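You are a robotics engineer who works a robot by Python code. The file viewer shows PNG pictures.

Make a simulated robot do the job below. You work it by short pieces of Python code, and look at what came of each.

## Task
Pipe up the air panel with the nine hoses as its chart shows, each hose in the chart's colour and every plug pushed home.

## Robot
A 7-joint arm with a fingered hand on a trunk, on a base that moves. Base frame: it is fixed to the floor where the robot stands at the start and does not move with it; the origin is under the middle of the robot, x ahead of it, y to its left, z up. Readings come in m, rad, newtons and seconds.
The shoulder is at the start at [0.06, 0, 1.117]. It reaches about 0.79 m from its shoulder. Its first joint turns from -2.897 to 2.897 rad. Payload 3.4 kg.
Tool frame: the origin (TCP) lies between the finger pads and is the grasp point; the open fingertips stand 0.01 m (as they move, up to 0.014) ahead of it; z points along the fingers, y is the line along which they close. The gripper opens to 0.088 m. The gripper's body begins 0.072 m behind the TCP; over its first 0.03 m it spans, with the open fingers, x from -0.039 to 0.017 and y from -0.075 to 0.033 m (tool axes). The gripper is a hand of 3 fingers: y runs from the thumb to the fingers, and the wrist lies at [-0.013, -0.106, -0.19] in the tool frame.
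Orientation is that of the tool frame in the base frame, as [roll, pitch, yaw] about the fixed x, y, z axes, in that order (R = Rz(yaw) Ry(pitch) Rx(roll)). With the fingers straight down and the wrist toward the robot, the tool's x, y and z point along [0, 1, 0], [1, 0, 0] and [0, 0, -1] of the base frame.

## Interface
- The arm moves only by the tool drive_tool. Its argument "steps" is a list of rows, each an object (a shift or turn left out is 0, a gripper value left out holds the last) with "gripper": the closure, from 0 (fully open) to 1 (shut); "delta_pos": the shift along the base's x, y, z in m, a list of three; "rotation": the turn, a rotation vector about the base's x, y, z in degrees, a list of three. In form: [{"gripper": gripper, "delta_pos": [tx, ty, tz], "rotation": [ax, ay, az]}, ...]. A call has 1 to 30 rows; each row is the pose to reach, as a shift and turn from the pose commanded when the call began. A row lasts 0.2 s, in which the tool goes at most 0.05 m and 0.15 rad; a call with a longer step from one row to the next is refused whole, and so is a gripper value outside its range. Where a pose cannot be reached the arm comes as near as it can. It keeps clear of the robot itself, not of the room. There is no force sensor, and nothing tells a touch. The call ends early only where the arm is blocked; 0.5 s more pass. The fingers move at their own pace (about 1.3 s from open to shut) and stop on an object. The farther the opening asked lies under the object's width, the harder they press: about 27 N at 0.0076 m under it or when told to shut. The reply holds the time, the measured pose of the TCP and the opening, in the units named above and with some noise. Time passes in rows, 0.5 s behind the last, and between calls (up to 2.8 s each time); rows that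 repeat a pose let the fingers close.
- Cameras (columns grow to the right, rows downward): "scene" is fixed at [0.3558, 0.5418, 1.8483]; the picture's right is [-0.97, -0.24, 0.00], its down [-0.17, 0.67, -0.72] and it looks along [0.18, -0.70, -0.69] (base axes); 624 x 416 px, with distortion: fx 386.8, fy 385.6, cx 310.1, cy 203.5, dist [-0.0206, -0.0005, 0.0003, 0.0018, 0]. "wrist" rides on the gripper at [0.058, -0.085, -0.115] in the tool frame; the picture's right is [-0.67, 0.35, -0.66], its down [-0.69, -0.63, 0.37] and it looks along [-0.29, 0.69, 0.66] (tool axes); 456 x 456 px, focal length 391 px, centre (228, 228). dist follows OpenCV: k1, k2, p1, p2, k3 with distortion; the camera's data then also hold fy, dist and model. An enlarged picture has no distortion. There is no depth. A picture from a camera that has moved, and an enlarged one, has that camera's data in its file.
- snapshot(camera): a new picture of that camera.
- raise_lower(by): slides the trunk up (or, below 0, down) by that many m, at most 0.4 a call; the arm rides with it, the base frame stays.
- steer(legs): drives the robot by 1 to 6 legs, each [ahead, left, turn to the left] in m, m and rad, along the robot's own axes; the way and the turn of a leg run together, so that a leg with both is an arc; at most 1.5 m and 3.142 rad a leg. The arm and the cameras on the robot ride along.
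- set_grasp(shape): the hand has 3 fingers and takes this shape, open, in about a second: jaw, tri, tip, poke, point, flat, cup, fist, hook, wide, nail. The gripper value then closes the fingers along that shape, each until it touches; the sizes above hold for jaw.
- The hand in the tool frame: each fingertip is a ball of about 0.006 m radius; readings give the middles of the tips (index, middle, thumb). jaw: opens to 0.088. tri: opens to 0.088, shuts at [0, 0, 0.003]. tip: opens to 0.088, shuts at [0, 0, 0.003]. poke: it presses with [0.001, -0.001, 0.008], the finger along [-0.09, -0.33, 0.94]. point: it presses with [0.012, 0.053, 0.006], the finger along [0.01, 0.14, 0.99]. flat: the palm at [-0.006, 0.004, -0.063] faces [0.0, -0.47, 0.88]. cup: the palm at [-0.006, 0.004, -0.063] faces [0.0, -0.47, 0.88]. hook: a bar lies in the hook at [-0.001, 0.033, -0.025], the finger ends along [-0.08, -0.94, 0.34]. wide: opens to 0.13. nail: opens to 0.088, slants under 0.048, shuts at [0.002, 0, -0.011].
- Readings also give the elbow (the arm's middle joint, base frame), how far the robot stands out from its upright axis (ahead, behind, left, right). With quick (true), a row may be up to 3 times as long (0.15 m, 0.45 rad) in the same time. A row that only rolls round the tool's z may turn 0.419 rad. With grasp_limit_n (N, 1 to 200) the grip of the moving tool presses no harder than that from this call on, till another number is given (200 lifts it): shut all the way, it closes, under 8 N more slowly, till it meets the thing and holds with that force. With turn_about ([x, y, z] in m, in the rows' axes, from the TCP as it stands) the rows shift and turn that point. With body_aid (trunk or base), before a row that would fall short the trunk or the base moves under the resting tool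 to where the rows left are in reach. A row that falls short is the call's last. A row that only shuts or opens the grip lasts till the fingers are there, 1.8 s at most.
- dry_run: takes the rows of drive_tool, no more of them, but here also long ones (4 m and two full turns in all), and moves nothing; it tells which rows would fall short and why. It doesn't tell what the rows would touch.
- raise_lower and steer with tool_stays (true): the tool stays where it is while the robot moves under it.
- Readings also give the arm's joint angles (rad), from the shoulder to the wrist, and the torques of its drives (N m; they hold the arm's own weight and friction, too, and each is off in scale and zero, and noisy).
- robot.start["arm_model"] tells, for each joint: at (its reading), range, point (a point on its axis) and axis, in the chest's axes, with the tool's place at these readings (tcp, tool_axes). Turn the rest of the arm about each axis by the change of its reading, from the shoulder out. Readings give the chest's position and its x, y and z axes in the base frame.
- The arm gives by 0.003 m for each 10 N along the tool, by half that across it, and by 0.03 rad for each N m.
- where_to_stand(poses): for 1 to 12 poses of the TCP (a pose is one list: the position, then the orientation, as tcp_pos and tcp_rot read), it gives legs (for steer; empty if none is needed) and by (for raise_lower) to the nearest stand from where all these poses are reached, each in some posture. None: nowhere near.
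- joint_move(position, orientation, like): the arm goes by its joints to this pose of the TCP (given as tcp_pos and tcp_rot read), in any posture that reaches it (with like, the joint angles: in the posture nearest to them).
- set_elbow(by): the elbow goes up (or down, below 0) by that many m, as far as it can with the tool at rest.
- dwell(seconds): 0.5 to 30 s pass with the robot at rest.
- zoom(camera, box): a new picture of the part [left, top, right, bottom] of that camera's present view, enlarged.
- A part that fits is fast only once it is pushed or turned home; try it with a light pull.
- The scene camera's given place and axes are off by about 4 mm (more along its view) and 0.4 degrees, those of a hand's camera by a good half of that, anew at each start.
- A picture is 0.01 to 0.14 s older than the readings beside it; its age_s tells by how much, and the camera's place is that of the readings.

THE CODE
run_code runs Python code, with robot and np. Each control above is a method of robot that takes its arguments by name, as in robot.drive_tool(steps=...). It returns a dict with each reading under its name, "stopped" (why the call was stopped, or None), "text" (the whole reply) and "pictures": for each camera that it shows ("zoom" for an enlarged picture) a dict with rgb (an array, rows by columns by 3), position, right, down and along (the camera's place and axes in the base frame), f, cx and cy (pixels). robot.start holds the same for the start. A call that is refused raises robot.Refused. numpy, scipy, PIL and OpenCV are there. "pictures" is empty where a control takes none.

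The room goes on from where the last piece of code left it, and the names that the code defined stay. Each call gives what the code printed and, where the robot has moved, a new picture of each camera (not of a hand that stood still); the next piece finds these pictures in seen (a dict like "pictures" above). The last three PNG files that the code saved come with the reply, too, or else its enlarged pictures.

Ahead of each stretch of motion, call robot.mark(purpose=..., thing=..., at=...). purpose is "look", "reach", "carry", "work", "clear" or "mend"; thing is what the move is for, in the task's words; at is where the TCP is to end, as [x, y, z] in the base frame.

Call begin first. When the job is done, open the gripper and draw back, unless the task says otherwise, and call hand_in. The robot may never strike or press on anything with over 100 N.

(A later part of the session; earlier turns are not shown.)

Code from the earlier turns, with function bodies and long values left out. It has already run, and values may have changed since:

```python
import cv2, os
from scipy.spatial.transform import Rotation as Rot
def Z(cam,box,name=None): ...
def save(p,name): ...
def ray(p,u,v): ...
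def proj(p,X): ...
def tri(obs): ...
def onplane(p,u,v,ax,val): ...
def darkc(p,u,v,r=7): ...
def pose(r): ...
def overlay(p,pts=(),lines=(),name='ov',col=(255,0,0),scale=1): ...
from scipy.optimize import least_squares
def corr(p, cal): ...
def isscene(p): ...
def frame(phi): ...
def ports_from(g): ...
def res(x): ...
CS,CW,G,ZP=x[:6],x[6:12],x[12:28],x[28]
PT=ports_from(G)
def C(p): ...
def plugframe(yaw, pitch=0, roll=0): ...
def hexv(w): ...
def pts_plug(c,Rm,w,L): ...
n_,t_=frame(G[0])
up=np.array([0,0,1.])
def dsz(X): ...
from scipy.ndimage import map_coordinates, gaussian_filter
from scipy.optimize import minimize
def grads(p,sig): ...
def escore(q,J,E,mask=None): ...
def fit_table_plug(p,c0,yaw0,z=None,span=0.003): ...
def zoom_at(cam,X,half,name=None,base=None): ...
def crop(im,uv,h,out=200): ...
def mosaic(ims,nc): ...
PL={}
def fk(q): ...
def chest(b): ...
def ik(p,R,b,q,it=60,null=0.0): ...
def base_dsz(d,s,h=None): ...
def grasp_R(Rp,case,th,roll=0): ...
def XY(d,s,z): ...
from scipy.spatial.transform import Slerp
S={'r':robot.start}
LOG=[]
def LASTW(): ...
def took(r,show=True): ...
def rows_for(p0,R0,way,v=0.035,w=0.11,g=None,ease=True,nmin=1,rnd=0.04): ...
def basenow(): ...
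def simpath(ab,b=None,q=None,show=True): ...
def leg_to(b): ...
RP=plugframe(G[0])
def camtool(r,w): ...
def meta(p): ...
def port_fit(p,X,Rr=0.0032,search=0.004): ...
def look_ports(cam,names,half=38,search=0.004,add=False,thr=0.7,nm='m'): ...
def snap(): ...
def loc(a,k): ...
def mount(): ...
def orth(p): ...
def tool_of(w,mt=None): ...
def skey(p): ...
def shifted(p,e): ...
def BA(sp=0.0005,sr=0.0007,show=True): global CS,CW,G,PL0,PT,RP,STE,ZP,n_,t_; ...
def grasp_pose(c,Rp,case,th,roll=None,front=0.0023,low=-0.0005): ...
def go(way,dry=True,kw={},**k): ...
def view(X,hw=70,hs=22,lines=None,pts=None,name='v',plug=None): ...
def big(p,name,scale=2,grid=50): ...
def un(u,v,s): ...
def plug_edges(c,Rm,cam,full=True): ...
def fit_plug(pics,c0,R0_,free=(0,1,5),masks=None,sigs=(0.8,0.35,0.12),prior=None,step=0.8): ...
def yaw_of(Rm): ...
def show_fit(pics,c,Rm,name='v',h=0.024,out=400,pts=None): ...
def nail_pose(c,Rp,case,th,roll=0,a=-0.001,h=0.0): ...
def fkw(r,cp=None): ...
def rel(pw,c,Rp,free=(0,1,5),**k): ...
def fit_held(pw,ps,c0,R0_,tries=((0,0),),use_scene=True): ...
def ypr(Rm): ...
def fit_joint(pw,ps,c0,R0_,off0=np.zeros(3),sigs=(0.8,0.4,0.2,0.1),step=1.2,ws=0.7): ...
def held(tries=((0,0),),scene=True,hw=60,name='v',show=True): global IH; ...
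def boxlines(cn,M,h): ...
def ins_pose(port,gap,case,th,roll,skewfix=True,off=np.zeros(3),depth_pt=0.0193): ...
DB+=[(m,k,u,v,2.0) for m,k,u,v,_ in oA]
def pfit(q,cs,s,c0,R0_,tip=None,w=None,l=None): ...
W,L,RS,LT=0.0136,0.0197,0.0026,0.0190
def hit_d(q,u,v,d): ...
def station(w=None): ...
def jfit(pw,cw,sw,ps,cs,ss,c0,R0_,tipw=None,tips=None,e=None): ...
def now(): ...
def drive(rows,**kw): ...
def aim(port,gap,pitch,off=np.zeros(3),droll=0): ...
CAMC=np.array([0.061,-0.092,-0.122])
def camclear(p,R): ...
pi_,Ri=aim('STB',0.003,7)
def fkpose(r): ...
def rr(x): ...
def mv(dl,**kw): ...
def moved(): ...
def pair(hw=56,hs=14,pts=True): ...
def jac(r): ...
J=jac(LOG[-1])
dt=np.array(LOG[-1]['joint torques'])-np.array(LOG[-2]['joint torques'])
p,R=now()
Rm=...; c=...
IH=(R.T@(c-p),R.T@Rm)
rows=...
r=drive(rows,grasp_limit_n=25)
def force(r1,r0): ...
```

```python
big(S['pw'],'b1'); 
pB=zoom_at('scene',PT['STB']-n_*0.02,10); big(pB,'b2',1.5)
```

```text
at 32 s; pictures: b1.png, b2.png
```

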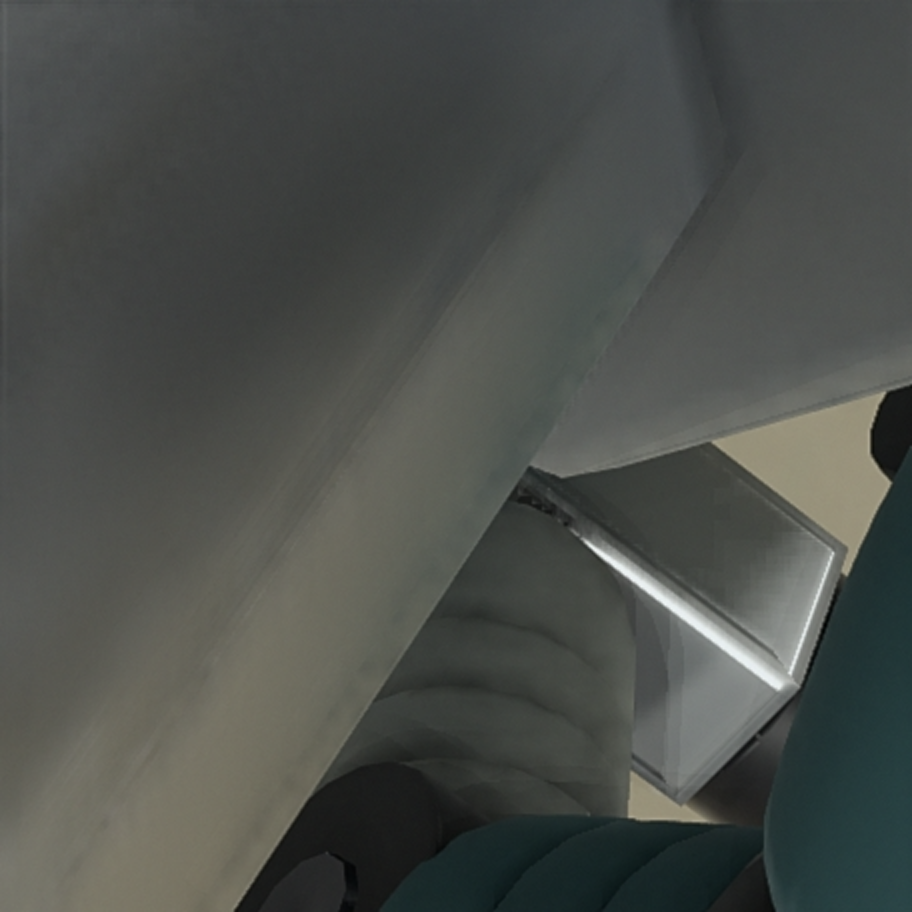

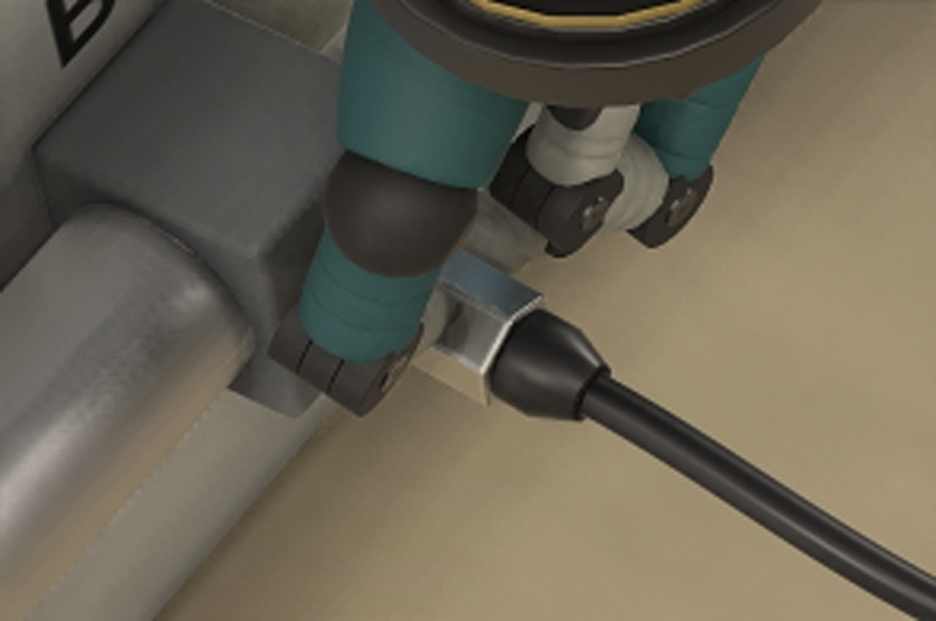

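```python
def depthfit(ps,cs,s,port,roll0,boot=None,ysig=2.):
    q=C(ps)
    def rr(x):
        Rm=RP@plugframe(*np.radians(x[1:4])); c=PT[port]+Rm[:,0]*(x[0]/1000-LT); F,B=pts_plug(c,Rm,W,L)
        o=[(proj(q,(F if a=='f' else B)[k])-un(u,v,s))/1.5 for a,k,u,v in cs]
        return np.concatenate(o+[[x[1]/ysig]])
    s2=least_squares(rr,[5,0,5,roll0]); print('depth,yaw,pitch,roll',np.round(s2.x,1),'res',np.round(s2.fun,1)); return s2.x
depthfit(pB,[('b',1,513,316),('b',2,544,297),('b',0,483,372),('b',5,486,405)],1.5,'STB',27)
depthfit(S['ps'] if False else pB,[('b',1,513,316),('b',2,544,297),('b',0,483,372),('b',5,486,405)],1.5,'STB',27,ysig=0.1)
p,R=now()
c,Rm=jfit(S['pw'],[('b',2,848,547),('b',1,799,686),('b',0,681,805)],2,pB,[('b',1,513,316),('b',2,544,297),('b',0,483,372),('b',5,486,405)],1.5,p+R@IH[0],R@IH[1])
print(dsz(c),ypr(Rm),R.T@(c-p)*1000,'tip - port',dsz(c+Rm[:,0]*LT-PT['STB'])*1000); print(camclear(p,R))
```

```text
depth,yaw,pitch,roll [ 3.1 -0.1  7.3 28.3] res [-0.1  0.5  0.6 -0.3 -0.1 -0.2 -0.3 -0.2 -0.1]
depth,yaw,pitch,roll [ 3.1 -0.   7.5 28.2] res [-0.   0.5  0.6 -0.4 -0.1 -0.2 -0.3 -0.2 -0. ]
res [-0.3  0.6  0.  -0.4  0.5 -0.2 -0.4  0.9  0.3 -0.7 -0.2  0.3 -0.1 -0.4  0.3 -0.9 -0.5  0. ]
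[0.7387 0.0975 0.9437] [ 0.1  7.7 26.6] [-2.7253 -2.1873 -8.6451] tip - port [3.7717 0.2826 0.2361]
[0.7833 0.1271 1.0962]
at 32 s; pictures: none, as the robot has not moved
```

```python
IH=(R.T@(c-p),R.T@Rm)
def mvr(steps,pivot,**kw):
    """steps: (d,s,z mm, rotation vector deg in the base frame[, gripper]) about a pivot given in the tool frame"""
    p,R=now(); v=R@pivot; rows=[]
    for st in steps:
        rv=np.array(st[3],float); dR=Rot.from_rotvec(np.radians(rv)).as_matrix()
        row={'delta_pos':(XY(*st[:3])/1000+v-dR@v).tolist(),'rotation':rv.tolist()}
        if len(st)>4: row['gripper']=float(st[4])
        rows.append(row)
    return drive(rows,**kw)
PIN=np.array([0.0015,-0.0025,-0.0095])
yv=R[:,1]; print(dsz(yv))
r=mvr([(0,0,1.2,yv*1),(0.3,0,2.5,yv*2),(0.5,0,2.5,yv*2)],PIN); moved(); print('force',force(r,LOG[-4]),camclear(*now()))
pair(hs=10,pts=False); big(S['ps'],'b2',1.5)
```

```text
[ 0.0398 -0.9066 -0.4202]
t 33.1 stopped None tcp dsz [0.7459 0.097  0.9366] open 0.0053 q [-0.021, 1.047, 0.347, 0.92, 2.496, -1.063, -0.997] tq [0.3, -18.91, 1.67, -8.9, -0.92, 2.32, 0.27]
moved fk [1.6 0.5 2.1] tcp [ 2.1 -1.2  1.4]
force [10.   1.1  4.4] [0.7814 0.1264 1.0975]
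at 33 s; pictures: scene, wrist, v.png, b2.png
```

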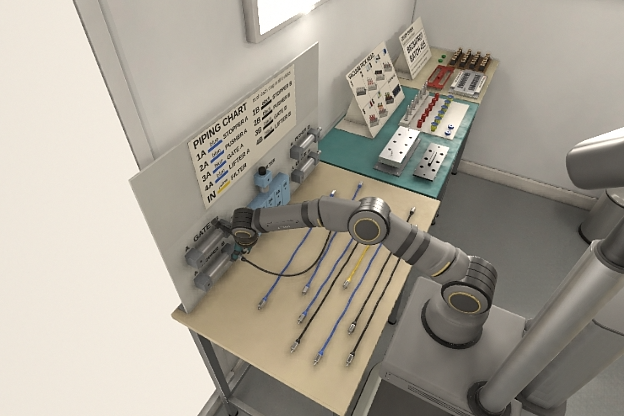

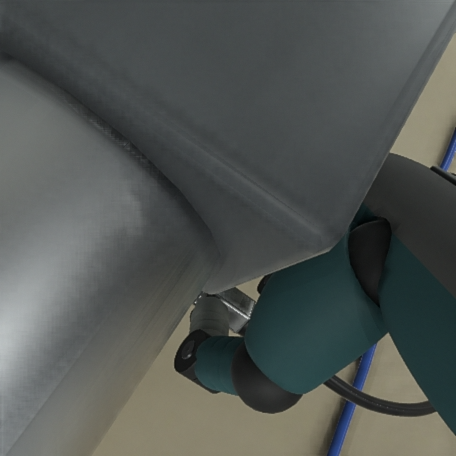

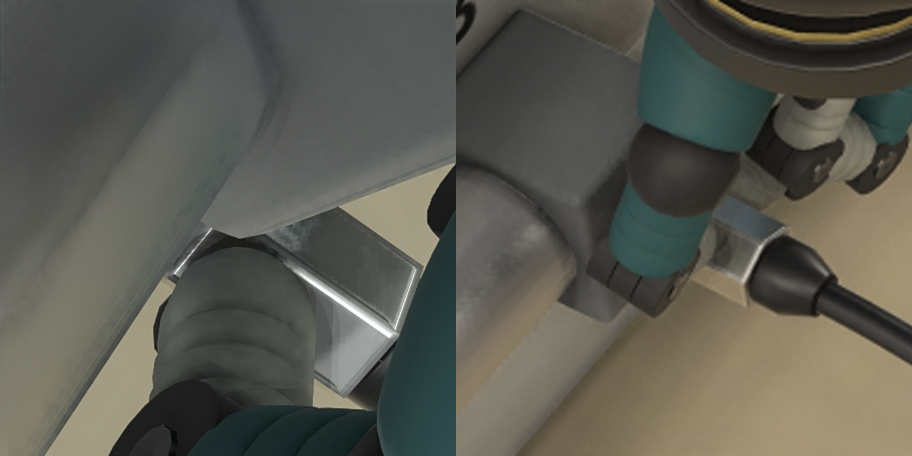

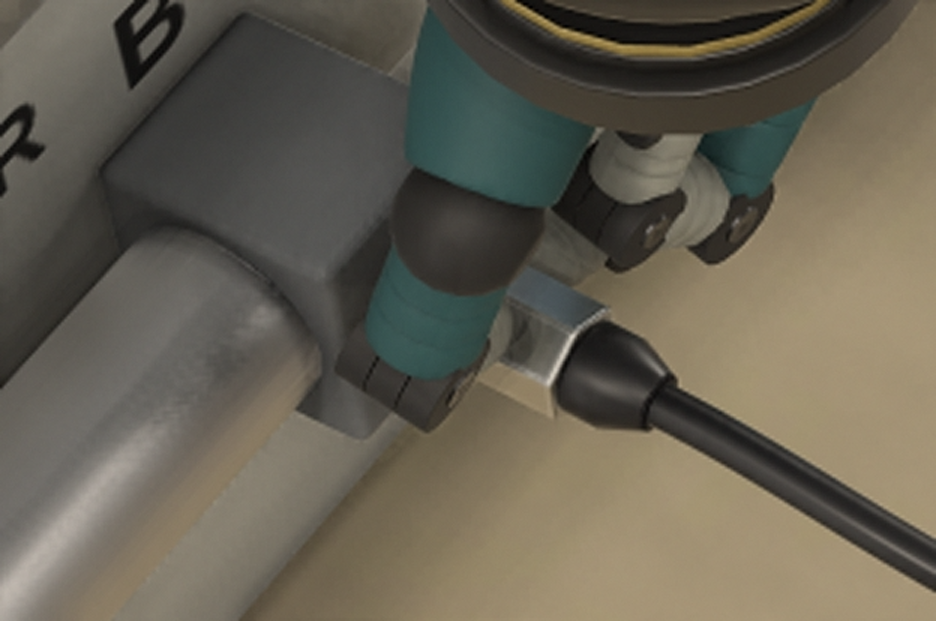

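```python
depthfit(S['ps'],[('b',1,580,327),('b',2,610,310),('b',0,551,384),('b',5,554,417)],1.5,'STB',27,ysig=1)
p,R=now()
c,Rm=jfit(S['pw'],[('b',2,421,265),('b',1,399,337),('b',0,342,398),('f',0,167,277)],1,S['ps'],[('b',1,580,327),('b',2,610,310),('b',0,551,384),('b',5,554,417)],1.5,p+R@IH[0],R@IH[1])
print(dsz(c),ypr(Rm),R.T@(c-p)*1000,'tip - port',dsz(c+Rm[:,0]*LT-PT['STB'])*1000, S['r']['fingertips'])
a=R.T@Rm[:,0]; print(np.degrees(np.arctan2(a[2],a[0])))
```

```text
depth,yaw,pitch,roll [ 3.3  0.7  4.5 30.4] res [-0.4  0.3  0.7 -0.4 -0.4 -0.5 -0.1  0.8  0.7]
res [-0.2  1.2  0.4 -0.6  0.8 -0.7 -0.7 -0.1 -0.   1.6  0.2 -1.2 -0.2  0.6 -0.9 -0.4 -0.1 -1.4 -1.7  0.6]
[0.7395 0.0978 0.9444] [ 1.6  9.5 26.6] [-3.178  -2.271  -9.0274] tip - port [4.4654 0.9999 1.5668] [[0.0027, 0.0086, -0.0101], [-0.0072, -0.0016, -0.0489], [0.0005, -0.0131, -0.011]]
8.633026531111138
at 33 s; pictures: none, as the robot has not moved
```

```python
FREE=LOG[-4]
r=mv([(1,0,-0.5),(2,0,-1),(3,0,-1)]); moved(); print('force',force(r,FREE),camclear(*now()),r['fingertips'])
pair(hs=10,pts=False); big(S['ps'],'b2',1.5)
```

```text
t 34.0 stopped None tcp dsz [0.7465 0.0983 0.9375] open 0.0052 q [-0.023, 1.058, 0.349, 0.902, 2.496, -1.068, -1.002] tq [0.59, -16.28, 0.8, -8.65, -1.08, 2.45, 0.28]
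moved fk [ 1.8  0.7 -0.5] tcp [0.6 1.3 0.9]
force [12.7  0.5  0.4] [0.7823 0.1268 1.0989] [[0.0027, 0.0086, -0.0101], [-0.0072, -0.0016, -0.0489], [0.0012, -0.0126, -0.0106]]
at 34 s; pictures: scene, wrist, v.png, b2.png
```

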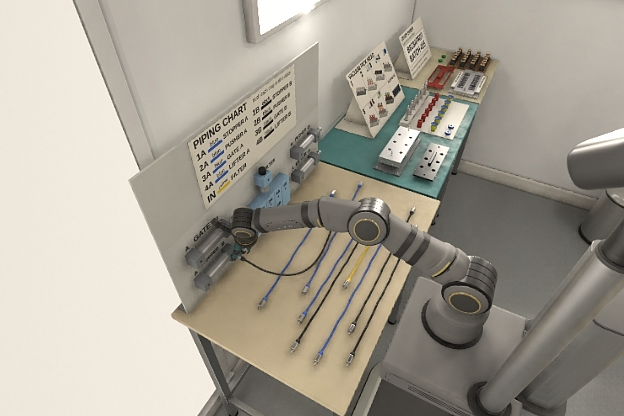

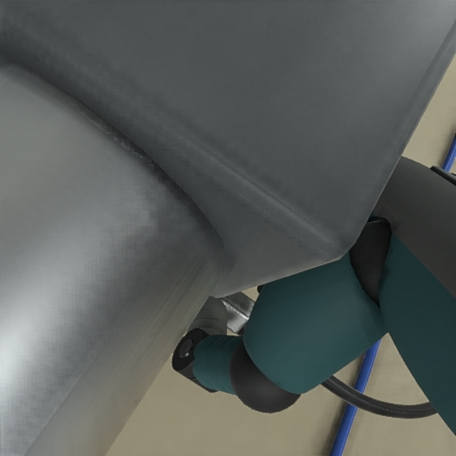

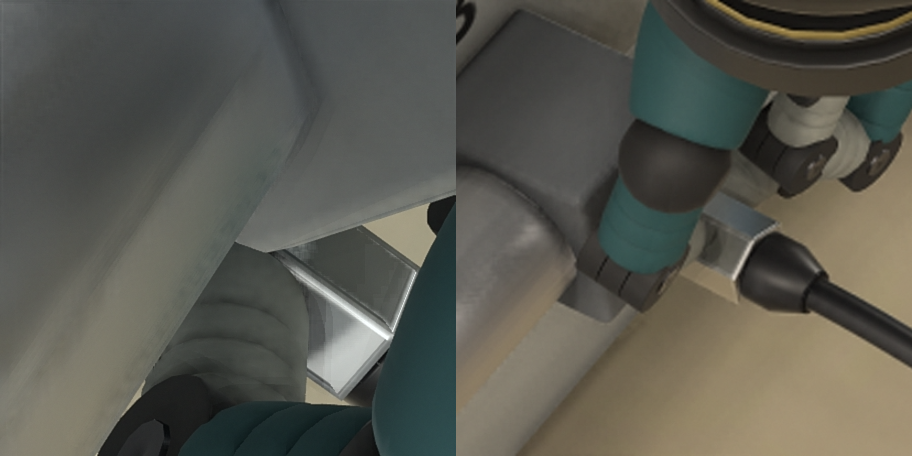

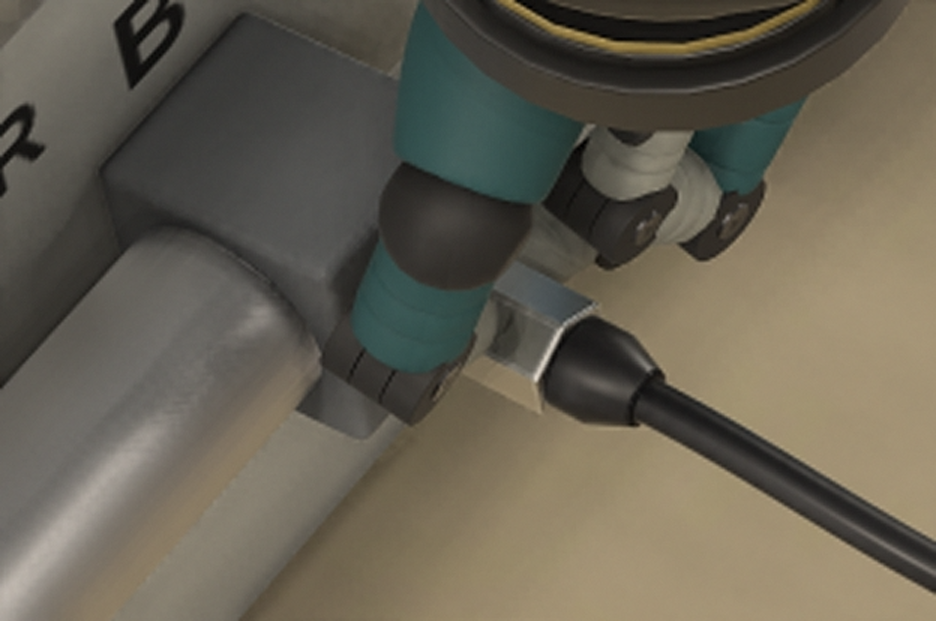

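```python
depthfit(S['ps'],[('b',1,567,322),('b',2,598,306),('b',0,539,379),('b',5,541,413)],1.5,'STB',27,ysig=1)
r=mv([(1.6,0,0),(3.2,0,0),(4.8,0,0)]); moved(); print('force',force(r,FREE),camclear(*now()),r['fingertips'])
pair(hs=10,pts=False); big(S['ps'],'b2',1.5)
```

```text
depth,yaw,pitch,roll [ 5.2  0.4  5.  30.6] res [ 0.1  0.5  0.7 -0.5 -0.7 -0.4 -0.1  0.4  0.4]
t 34.8 stopped None tcp dsz [0.7494 0.0989 0.9383] open 0.0054 q [-0.028, 1.082, 0.351, 0.855, 2.496, -1.087, -1.016] tq [0.59, -17.61, 0.98, -9.79, -1.18, 3.05, 0.34]
moved fk [ 4.4 -0.5  0.9] tcp [2.9 0.7 0.8]
force [15.2  0.9  1.9] [0.7859 0.1245 1.0998] [[0.0027, 0.0086, -0.0101], [-0.0072, -0.0016, -0.0489], [0.0012, -0.0126, -0.0106]]
at 35 s; pictures: scene, wrist, v.png, b2.png
```

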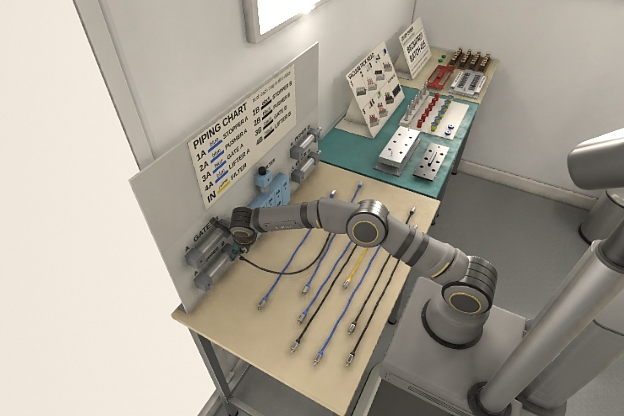

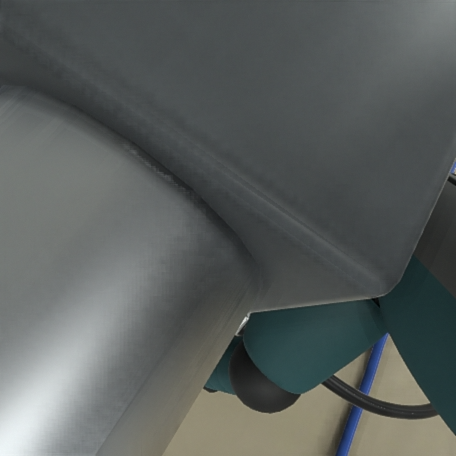

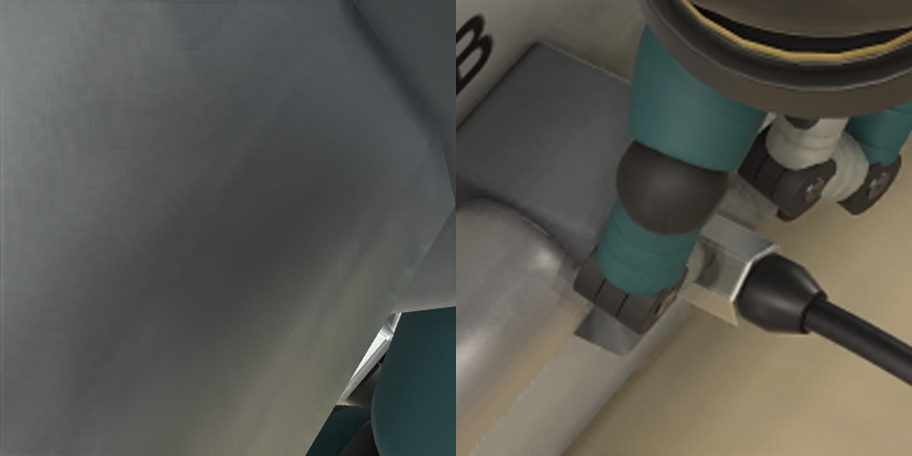

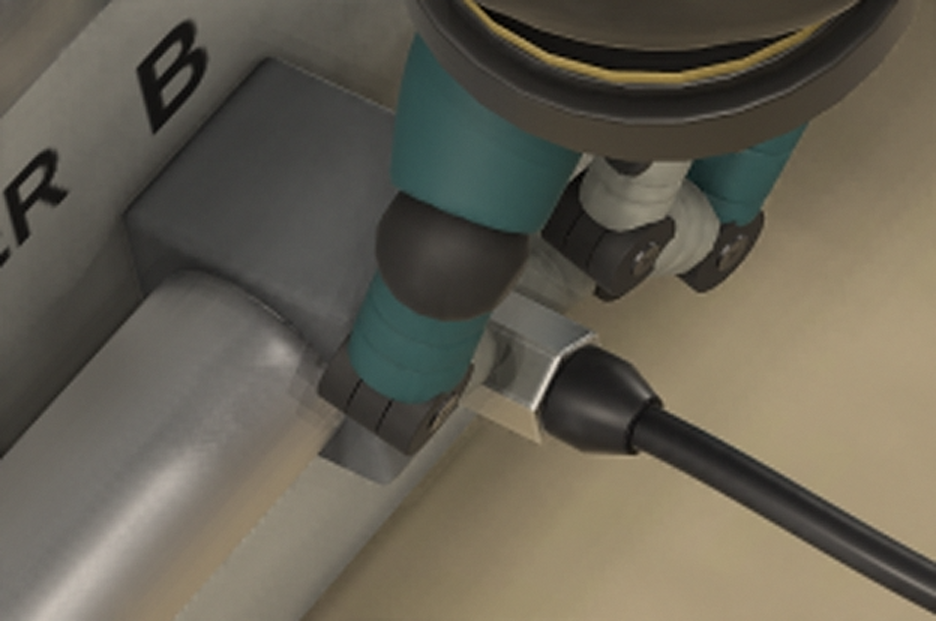

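```python
depthfit(S['ps'],[('b',1,564,351),('b',2,597,336),('b',0,536,409),('b',5,540,443)],1.5,'STB',27,ysig=1);
print(LT-L/2)
```

```text
depth,yaw,pitch,roll [ 9.   0.2  3.3 30.7] res [ 0.1  0.6  0.3 -0.5 -0.4 -0.7 -0.   0.6  0.2]
0.00915
at 35 s; pictures: none, as the robot has not moved
```

```python
box=None
def scene_at(port,half=10,back=0.018):
    return zoom_at('scene',PT[port]-n_*back,half)
pa=scene_at('STB')
r=mv([(0.8,0,0),(1.6,0,0)]); moved(); print('force',force(r,FREE),camclear(*now()))
pb=scene_at('STB')
def shift_of(pa,pb,port,a0=-0.033,a1=-0.014,rad=0.008):
    """axial shift of the plug between two scene pictures, from the patch round its boot"""
    q=C(pa); A=np.asarray(pa['rgb']).astype(np.float32).mean(2); B=np.asarray(pb['rgb']).astype(np.float32).mean(2)
    m=np.zeros(A.shape,np.uint8); u0,u1=proj(q,PT[port]+n_*a0),proj(q,PT[port]+n_*(a1-0.005)); ppm=q['f']/np.linalg.norm(PT[port]-q['position'])
    cv2.line(m,tuple(int(a) for a in u0),tuple(int(a) for a in u1),1,int(2*rad*ppm))
    ys,xs=np.nonzero(m); A=cv2.GaussianBlur(A,(0,0),1.5); B=cv2.GaussianBlur(B,(0,0),1.5)
    def f(d):
        b=map_coordinates(B,[ys+d[1],xs+d[0]],order=1); a=A[ys,xs]; return -np.corrcoef(a,b)[0,1]
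    best=min(([dx,dy] for dx in range(-30,31,3) for dy in range(-21,22,3)),key=f); d=minimize(f,best,method='Nelder-Mead',options=dict(initial_simplex=np.array(best)+np.array([[0,0],[1.5,0],[0,1.5]]))).x
    Jm=np.array([proj(q,PT[port]+v*0.001)-proj(q,PT[port]) for v in (n_,up)]).T
    return np.round(np.linalg.solve(Jm,d),2),round(-f(d),3)
print(shift_of(pa,pb,'STB'))
save(np.hstack([pa['rgb'][:,150:550],pb['rgb'][:,150:550]]),'v')
```

```text
t 35.6 stopped None tcp dsz [0.7497 0.0989 0.9385] open 0.0053 q [-0.028, 1.087, 0.353, 0.843, 2.496, -1.093, -1.021] tq [1.36, -18.48, 0.31, -10.59, -1.55, 3.52, 0.43]
moved fk [ 1.  -0.4  0.9] tcp [ 0.3 -0.   0.2]
force [18.1 -0.1  2.1] [0.7864 0.1245 1.1   ]
(array([0.03, 0.54]), np.float64(0.998))
at 36 s; pictures: scene, wrist, v.png
```

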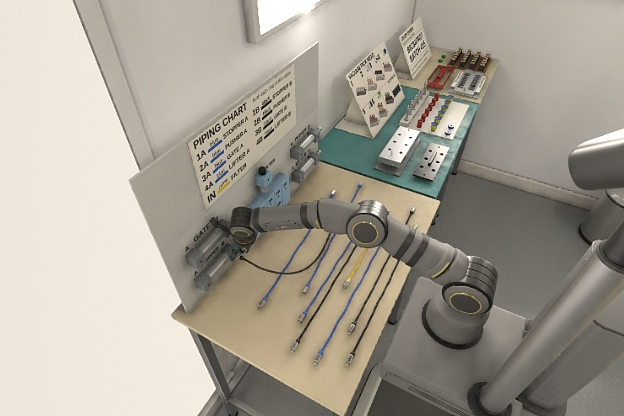

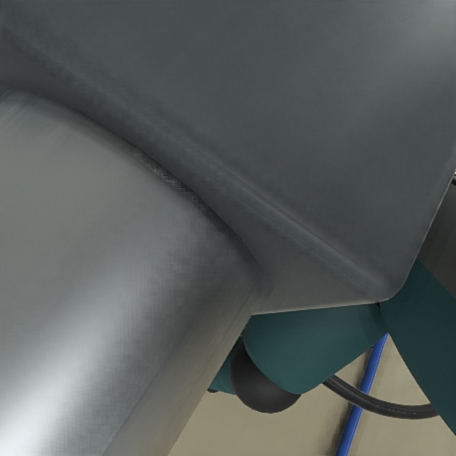

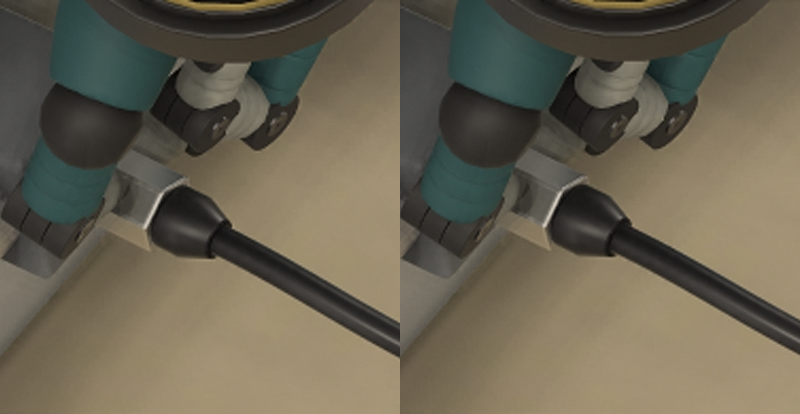

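```python
r=mv([(-3,0,0),(-6.5,0,-0.3),(-9,0,-0.5),(-10.5,0,-0.5)]); moved(); print('force',force(r,FREE))
pc_=scene_at('STB'); print(shift_of(pb,pc_,'STB'))
save(np.hstack([pb['rgb'][:,150:550],pc_['rgb'][:,150:550]]),'v')
```

```text
t 36.8 stopped None tcp dsz [0.7477 0.0993 0.9369] open 0.0043 q [-0.017, 1.044, 0.353, 0.922, 2.489, -1.056, -0.995] tq [0.3, -12.88, 1.26, -2.58, 0.08, -1.23, -0.18]
moved fk [-5.   0.3  0.9] tcp [-2.1  0.4 -1.6]
force [-6.8 -1.1 -0.5]
(array([ 0.82, -1.92]), np.float64(0.981))
at 37 s; pictures: scene, wrist, v.png
```

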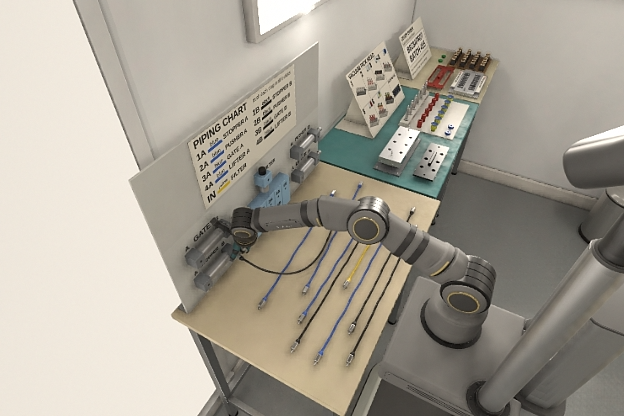

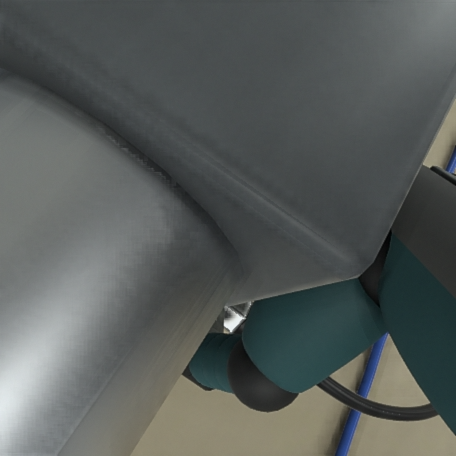

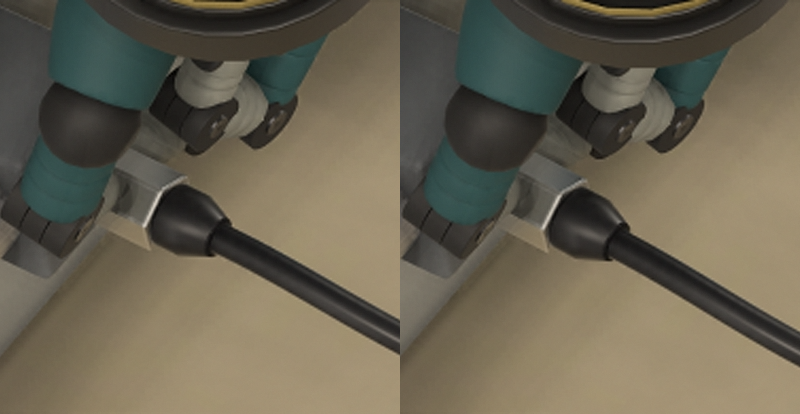

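```python
SCAM=C(robot.start['pictures']['scene'])['position']
def segdist(a,b,c,d):
    u,v,w=b-a,d-c,a-c; A,B_,C_,D,E=u@u,u@v,v@v,u@w,v@w; den=A*C_-B_*B_
    s=np.clip((B_*E-C_*D)/den,0,1) if den>1e-12 else 0; t=np.clip((B_*s+E)/max(C_,1e-12),0,1); s=np.clip((B_*t-D)/max(A,1e-12),0,1)
    return np.linalg.norm(a+s*u-c-t*v)
def arm_caps(p,R,q,b):
    cp,cR=chest(b); pts=(cR@fk(q)[2].T).T+cp; T=lambda *a:p+R@np.array(a)
    return [(pts[1],pts[3],0.058),(pts[3],pts[5],0.052),(pts[5],T(-0.013,-0.05,-0.115),0.042),(T(-0.01,-0.05,-0.11),T(-0.003,0.01,-0.07),0.022),(T(0,-0.04,-0.075),T(0,-0.038,-0.012),0.012),(T(0,0.015,-0.07),T(0,0.035,-0.03),0.014),(T(*CAMC),T(0.02,-0.07,-0.12),0.015)]
def scene_clear(X,p,R,q,b=None):
    b=basenow() if b is None else b
    return min(segdist(X,SCAM,a,c)-r for a,c,r in arm_caps(p,R,q,b))
p,R=now(); c,yaw=PL['k1R']; pg,Rg=nail_pose(c,plugframe(yaw),'B',30)
pr=p-n_*0.03+up*0.04
for f in (0.15,0.3,0.45,0.6,0.8,1.0):
    tgt=pg+up*0.09; pv=pr+(tgt-pr)*f+up*0.05*np.sin(np.pi*f); Rv=Slerp([0,1],Rot.from_matrix([R,Rg]))(f).as_matrix()
    rows,ab=rows_for(p,R,[(pr,R),(pv,Rv)]); q=simpath(ab,show=False)
    w=dict(S['w']); pm,Rm_=mount(); w['position']=pv+Rv@pm; w['right'],w['down'],w['along']=(Rv@Rm_).T
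    print(f,dsz(pv),'scene sees k1R',round(scene_clear(c,pv,Rv,q),3),'STB',round(scene_clear(PT['STB']-n_*0.01,pv,Rv,q),3),'wrist px',proj(w,c).round(),proj(w,PT['STB']).round())
```

```text
0.15 [0.6996 0.041  0.9958] scene sees k1R -0.011 STB 0.051 wrist px [450. 196.] [  4. 312.]
0.3 [ 0.6797 -0.0164  1.0095] scene sees k1R 0.011 STB 0.115 wrist px [383. 292.] [-200.  295.]
0.45 [ 0.6598 -0.0739  1.0144] scene sees k1R 0.027 STB 0.146 wrist px [308. 361.] [-521.  140.]
0.6 [ 0.6399 -0.1314  1.0085] scene sees k1R 0.037 STB 0.185 wrist px [225. 401.] [-1052.  -387.]
0.8 [ 0.6133 -0.2081  0.9849] scene sees k1R 0.028 STB 0.258 wrist px [114. 394.] [-1888. -2706.]
1.0 [ 0.5867 -0.2847  0.9501] scene sees k1R 0.026 STB 0.351 wrist px [ 54. 276.] [ -317. -3571.]
at 37 s; pictures: none, as the robot has not moved
```

```python
p,R=now(); pr=p-n_*0.018-R[:,2]*0.035
f=0.7; tgt=pg+up*0.09; pv=pr+(tgt-pr)*f+up*0.035; Rv=Slerp([0,1],Rot.from_matrix([R,Rg]))(f).as_matrix()
robot.mark(purpose='clear',thing='black hose, plug in STOPPER B',at=[float(a) for a in pr])
r=drive([{'delta_pos':(n_*0.002).tolist(),'gripper':0.69},{'delta_pos':(n_*0.002).tolist(),'gripper':0.69}])
robot.mark(purpose='reach',thing='black hose, plug for 1B',at=[float(a) for a in pv])
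r=go([(pr,R),(pr-n_*0.03+up*0.01,R),(pv,Rv)],v=0.035,w=0.125,rnd=0.03)
pS=scene_at('STB',12,0.012); pK=zoom_at('scene',c,30)
big(pS,'b2',1.5); save(pK,'b1')
```

```text
t 37.7 stopped None tcp dsz [0.7475 0.0984 0.9377] open 0.0217 q [-0.019, 1.049, 0.354, 0.913, 2.489, -1.065, -0.997] tq [-0.19, -14.22, 1.18, -4.9, -0.25, 0.17, -0.02]
t 41.3 stopped None tcp dsz [ 0.6259 -0.1745  0.99  ] open 0.0279 q [0.586, 0.49, 0.379, 1.745, 2.058, -0.536, -2.155] tq [-0.36, -10.7, 0.77, -4.51, -0.3, 0.21, 0.0]
  err mm [-0.1 -0.7  0.7] deg [-0.09 -0.22  0.04]
at 41 s; pictures: scene, wrist, b2.png, b1.png
```

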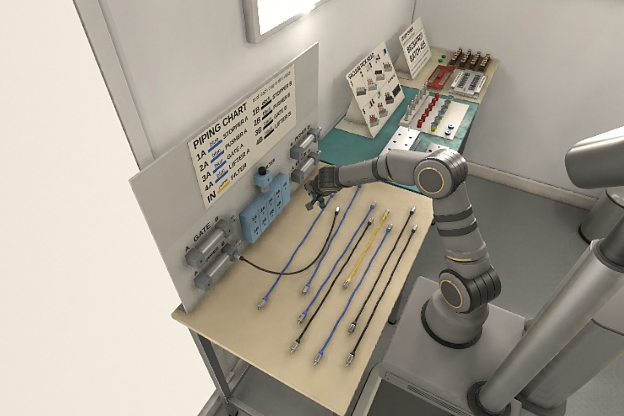

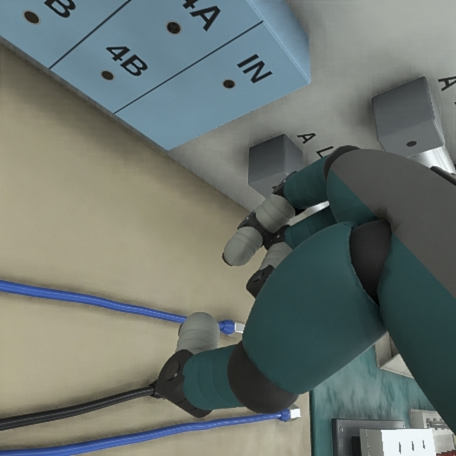

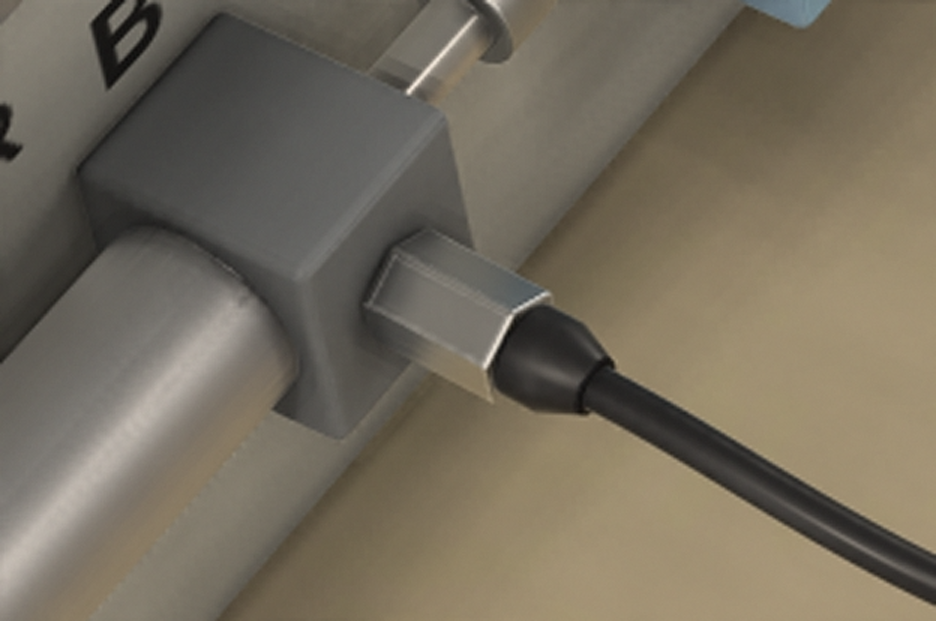

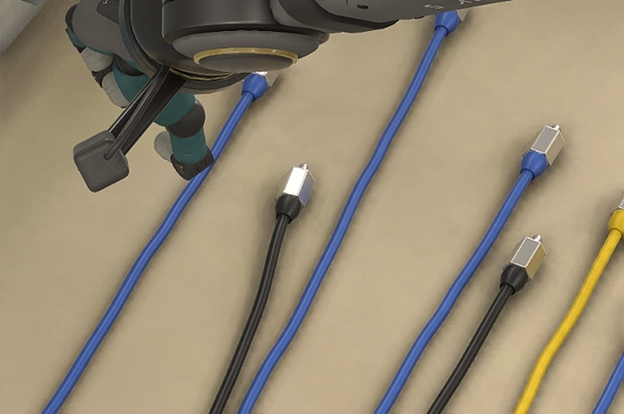

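```python
def plug_edges(c,Rm,cam,full=True):
    F,B=pts_plug(c,Rm,W,L); a=Rm[:,0]; E=[]; vis=[]
    for k in range(6):
        m=(F[k]+F[(k+1)%6]+B[k]+B[(k+1)%6])/4; vis.append((m-c)@(cam-m)>0)
    fv=a@(cam-(c+a*L/2))>0
    for k in range(6):
        if vis[k] or vis[k-1]: E.append((F[k],B[k],1. if vis[k]!=vis[k-1] else .6))
        if vis[k] or (fv and full): E.append((F[k],F[(k+1)%6],1. if vis[k] else .5))
        if vis[k]: E.append((B[k],B[(k+1)%6],1.))
    v=cam-c; v/=np.linalg.norm(v); sd=np.cross(a,v); sd/=np.linalg.norm(sd); cv=a@v
    if not SEATED:
        s0=L/2+(0.0007 if fv else min(0.006,0.0007+0.005*abs(cv)/np.sqrt(1-cv**2)))
        for sg in (1,-1):
            E.append((c+a*s0+sg*sd*RS,c+a*0.0174+sg*sd*RS,2.))
            E.append((c+a*0.0174+sg*sd*RS,c+a*LT+sg*sd*0.0015,2.))
        ww=np.cross(sd,a); ww*=np.sign(ww@v)*(-1 if cv>0 else 1)
        E.append((c+a*LT+sd*0.0011+ww*0.0012,c+a*LT-sd*0.0011+ww*0.0012,2.))
    for sg in (1,-1):
        E.append((c-a*0.011+sg*sd*0.0065,c-a*0.0148+sg*sd*0.0065,.7))
        E.append((c-a*0.0158+sg*sd*0.0062,c-a*0.0212+sg*sd*0.0041,.7))
    return E
SEATED=False
print('seated STB:'); depthfit(pS,[('b',1,513,316),('b',2,551,297),('b',0,487,368),('b',5,492,402),('f',1,391,247),('f',2,431,228),('f',0,364,302)],1.5,'STB',30,ysig=3)
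o=look_ports('wrist',['3B','4B','4A','IN','PUA','3A'],search=0.005,half=40,nm=None,thr=0.75); DB+=[(m,k,u,v,2.5) for m,k,u,v,_ in o]
so=BA(sp=0.0007,sr=0.001); S['e']=station()
c0=onplane(C(pK),298,181,2,ZP); pK2=zoom_at('scene',c0,18)
c,Rp,sc=fit_plug([C(pK2)],c0,plugframe(G[0]-np.radians(78)),free=(0,1,3,5),sigs=(1.5,0.8,0.35,0.15)); print(dsz(c),ypr(Rp),sc)
show_fit([C(pK2)],c,Rp,h=0.05,out=500)
for uv in [(383,140),(360,185),(338,228)]: print((onplane(C(pK),*uv,2,ZP-0.004)-c)@plugframe(yaw_of(Rp))*1000)
```

```text
seated STB:
depth,yaw,pitch,roll [ 8.7 -1.8  3.5 28. ] res [ 0.8 -0.7 -0.3 -0.9 -0.8  0.6 -0.1  0.8  1.   0.3 -0.8  0.3 -0.1  0.1 -0.6]
3B 0.84 [-0.61  1.84] | 4B 0.84 [-0.39  1.8 ] | 4A 0.84 [-0.4   1.29] | IN 0.84 [-0.25  1.37] | PUA 0.85 [-0.03  1.05] | 
cost 32.9 394 max 2.4
cs [-0.0026  0.0008  0.0057 -0.0021 -0.006   0.0017] [0.0018 0.0014 0.0012 0.0011 0.0016 0.001 ]
cw [ 0.0031  0.0014 -0.0002  0.0014  0.0022 -0.001 ] [0.0003 0.0003 0.0005 0.0014 0.0011 0.0012]
g [-0.2554  0.7538 -0.0146  0.0439  0.9833  0.9314  0.7539  0.217   0.0972 -0.3023 -0.4221  0.9463  1.0512  0.754  -0.1024  1.0871] 
  [0.0016 0.0005 0.0011 0.0001 0.0006 0.0006 0.0005 0.0012 0.0011 0.0012 0.0015 0.0006 0.0006 0.0008 0.0011 0.0007]
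zp 0.8686 0.0006
stations mm [[0.3, -0.4, 0.4, -0.3, -0.4, 0.2], [-0.1, -0.2, -0.2, 0.3, 0.2, -0.6], [0.5, 0.5, -0.1, 0.2, -0.2, -0.2], [-0.5, 0.1, -0.0, -0.1, 0.1, -0.2], [-0.4, 0.6, -0.6, 0.3, 0.4, 0.2], [-0.3, -0.4, 0.6, -0.3, 0.1, 0.1]]
[ 0.5992 -0.2842  0.8686] [-83.5   0.5 -11.1] 0.4618698445086533
[ 57.0762 -28.3744  -4.    ]
[ 20.4423 -27.7944  -4.    ]
[-13.4133 -27.2479  -4.    ]
at 41 s; pictures: v.png
```

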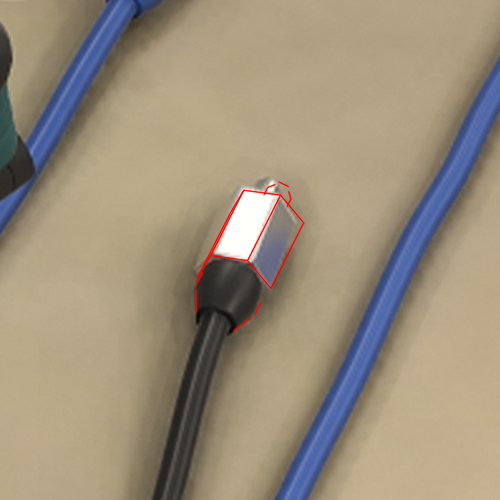

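```python
def fit_multi(qs,c0,yaws,rolls=(0,),dxy=(0,),free=(0,1,3,5),sigs=(0.8,0.35,0.15),masks=None):
    res=[]
    for y in yaws:
        for ro in rolls:
            for dx in dxy:
                Rp=plugframe(y,0,np.radians(ro)); res.append(fit_plug(qs,c0+Rp[:,1]*dx,Rp,free=free,sigs=sigs,masks=masks))
    res.sort(key=lambda o:-o[2]); return res[0]
c,Rp,sc=fit_multi([C(pK2)],c,G[0]+np.radians([-84,-76]),rolls=(-10,0,10),dxy=(0,0.001)); print(dsz(c),ypr(Rp),sc)
show_fit([C(pK2)],c,Rp,h=0.03,out=300,name='v0')
Rp=plugframe(yaw_of(Rp))
pg,Rg=nail_pose(c,Rp,'B',30,roll=-10,a=-0.002,h=0.009)
robot.mark(purpose='reach',thing='black hose, plug for 1B',at=[float(a) for a in pg-up*0.008])
r=go([(pg+up*0.035,Rg),(pg,Rg)],v=0.03,w=0.12,rnd=0.02,g=0.71)
def hpos():
    r=S['r']; return (now()[0]+pose(r)[0])/2
pw=zoom_at('wrist',c,60); ps=zoom_at('scene',c,18)
c2,R2=rel(pw,c,Rp,free=(0,1,3,5))
p,R=now(); show_fit([C(pw),C(ps)],[c2,c],[R2,Rp],h=0.035,out=456,pts=p+np.array(r['fingertips'])[[0,2]]@R.T)
```

```text
[ 0.5993 -0.2845  0.8684] [-83.5   1.4 -10.8] 0.4630184167391253
t 43.6 stopped None tcp dsz [ 0.599  -0.2905  0.8688] open 0.0261 q [0.791, 0.827, 0.298, 1.646, 1.618, -0.176, -2.667] tq [0.15, -11.52, 1.56, -3.98, -0.09, 0.05, 0.0]
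  err mm [-0.5 -0.3 -0.3] deg [-0.16 -0.17 -0.15]
plug [ 0.6003 -0.2818  0.8684] [-1.615 -0.005  0.092] 0.38 tips mm [[3.2, 18.4, 4.4], [-1.2, -18.9, 14.8]]
at 44 s; pictures: scene, wrist, v0.png, v.png
```

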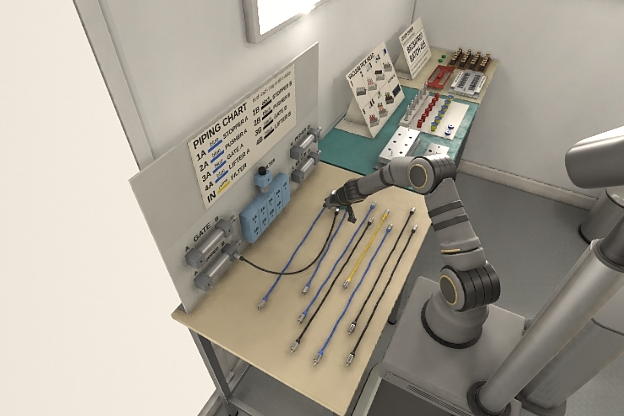

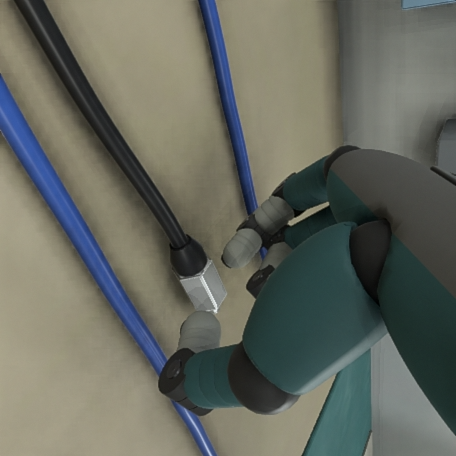

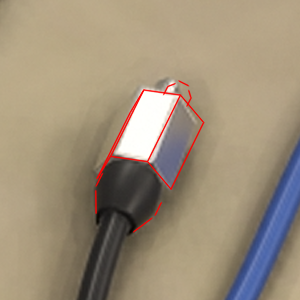

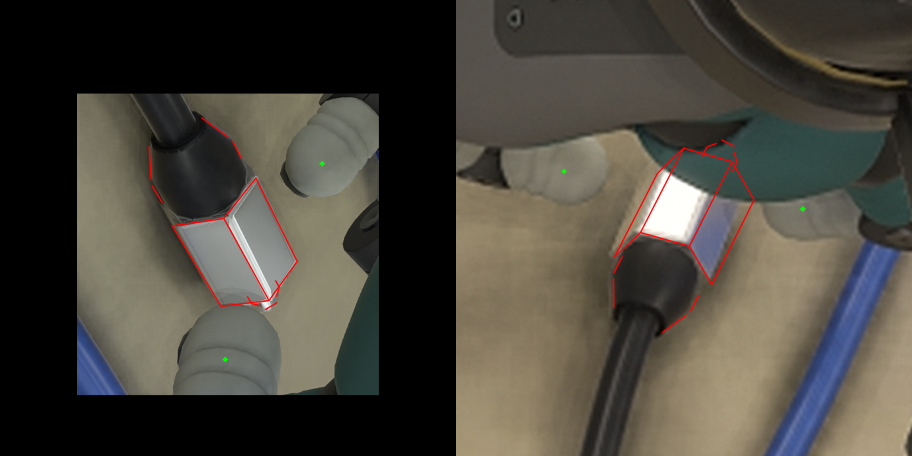

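```python
c3,R3,sc=fit_plug([C(pK2)],c2,R2,free=(0,1),sigs=(0.35,0.15)); print(dsz(c3),sc)
show_fit([C(pK2)],c3,R3,h=0.03,out=300,name='v0')
Rp=plugframe(yaw_of(R2)); c=(c2*0.7+c3*0.3)
pg,Rg=nail_pose(c,Rp,'B',30,roll=-10,a=-0.002,h=0.0005)
p,R=now(); rows,ab=rows_for(p,R,[(pg+up*0.004,Rg),(pg,Rg)],nmin=2,ease=False,rnd=0)
rows+=[dict(rows[-1]),dict(rows[-1],gripper=1.0)]
r=drive(rows,grasp_limit_n=5); print(r['fingertips'], dsz(now()[0]-pg)*1000,dsz(pose(r)[0]-pg)*1000)
pw=zoom_at('wrist',c,56); c2,R2=rel(pw,c,R2,free=(0,1,3,5)); 
c4,R4=rel(pw,c2,R2,free=range(6),sigs=(0.3,0.12))
p,R=now(); IH=(R.T@(c2-p),R.T@R2); print(IH[0]*1000)
ps=zoom_at('scene',c,18)
show_fit([C(pw),C(ps)],[c4,c2],[R4,R2],h=0.028,out=456,pts=p+np.array(r['fingertips'])[[0,2]]@R.T)
```

```text
[ 0.6007 -0.2841  0.8684] 0.45150323799245107
t 46.8 stopped None tcp dsz [ 0.6024 -0.2879  0.8608] open 0.0109 q [0.819, 0.857, 0.314, 1.635, 1.62, -0.115, -2.775] tq [-0.78, -10.99, 0.99, -3.19, -0.09, 0.23, 0.03]
[[0.0013, 0.01, -0.011], [-0.0075, -0.0026, -0.0449], [0.0013, -0.0132, -0.0113]] [0.0556 0.4963 0.7678] [ 1.6438 -0.7699  0.2778]
plug [ 0.6007 -0.2832  0.8684] [-1.527 -0.012  0.086] 0.24 tips mm [[-2.3, 11.0, -1.0], [-4.4, -11.3, 5.2]]
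plug [ 0.5999 -0.2829  0.869 ] [-1.551 -0.037  0.076] 0.28 tips mm [[-2.1, 11.6, -1.6], [-3.6, -10.8, 4.5]]
[-0.6463 -0.6293 -7.8185]
at 47 s; pictures: scene, wrist, v0.png, v.png
```

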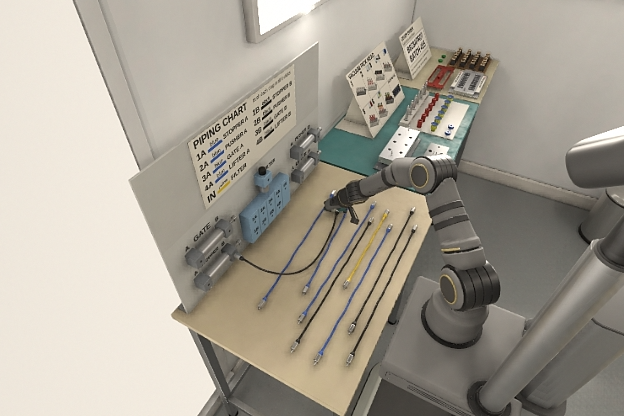

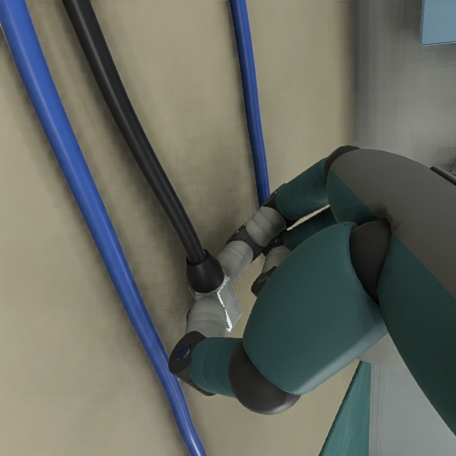

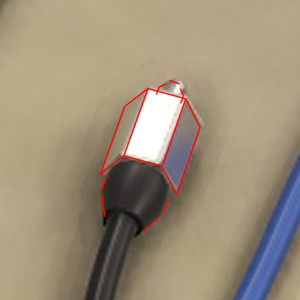

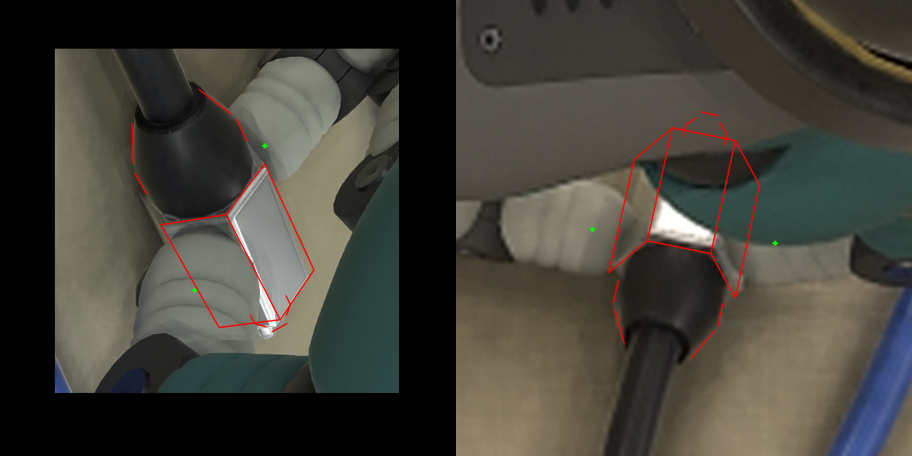

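```python
IH=(R.T@(c4-p),R.T@R4); a=IH[1][:,0]; print(np.degrees(np.arctan2(a[2],abs(a[0]))))
robot.mark(purpose='carry',thing='black hose, plug for 1B',at=[float(a) for a in PT['1B']-n_*0.05])
rows=[{'gripper':1.0}]+[{'delta_pos':[0,0,z]} for z in (0.004,0.011,0.022,0.036,0.048)]
r=drive(rows,grasp_limit_n=16); print(r['fingertips'])
held(tries=[(0,0),(10,0),(18,0)],scene=False);
big(S['pw'],'b1')
```

```text
27.420259476793163
t 49.4 stopped None tcp dsz [ 0.6008 -0.2863  0.9061] open 0.0089 q [1.232, 0.937, 0.88, 1.672, 1.576, -0.447, -3.03] tq [-0.02, -10.95, 4.14, -3.55, -0.19, 0.24, -0.01]
[[0.0024, 0.0094, -0.0112], [-0.0073, -0.0021, -0.0502], [0.0043, -0.0125, -0.0107]]
plug [ 0.6001 -0.2817  0.914 ] ypr [-82.    5.8  16.8] off [0. 0. 0.] sc 0.37 | in hand [ 0.3 -1.6 -8.2] tilt 25.1 skew -4.9
at 49 s; pictures: scene, wrist, v.png, b1.png
```

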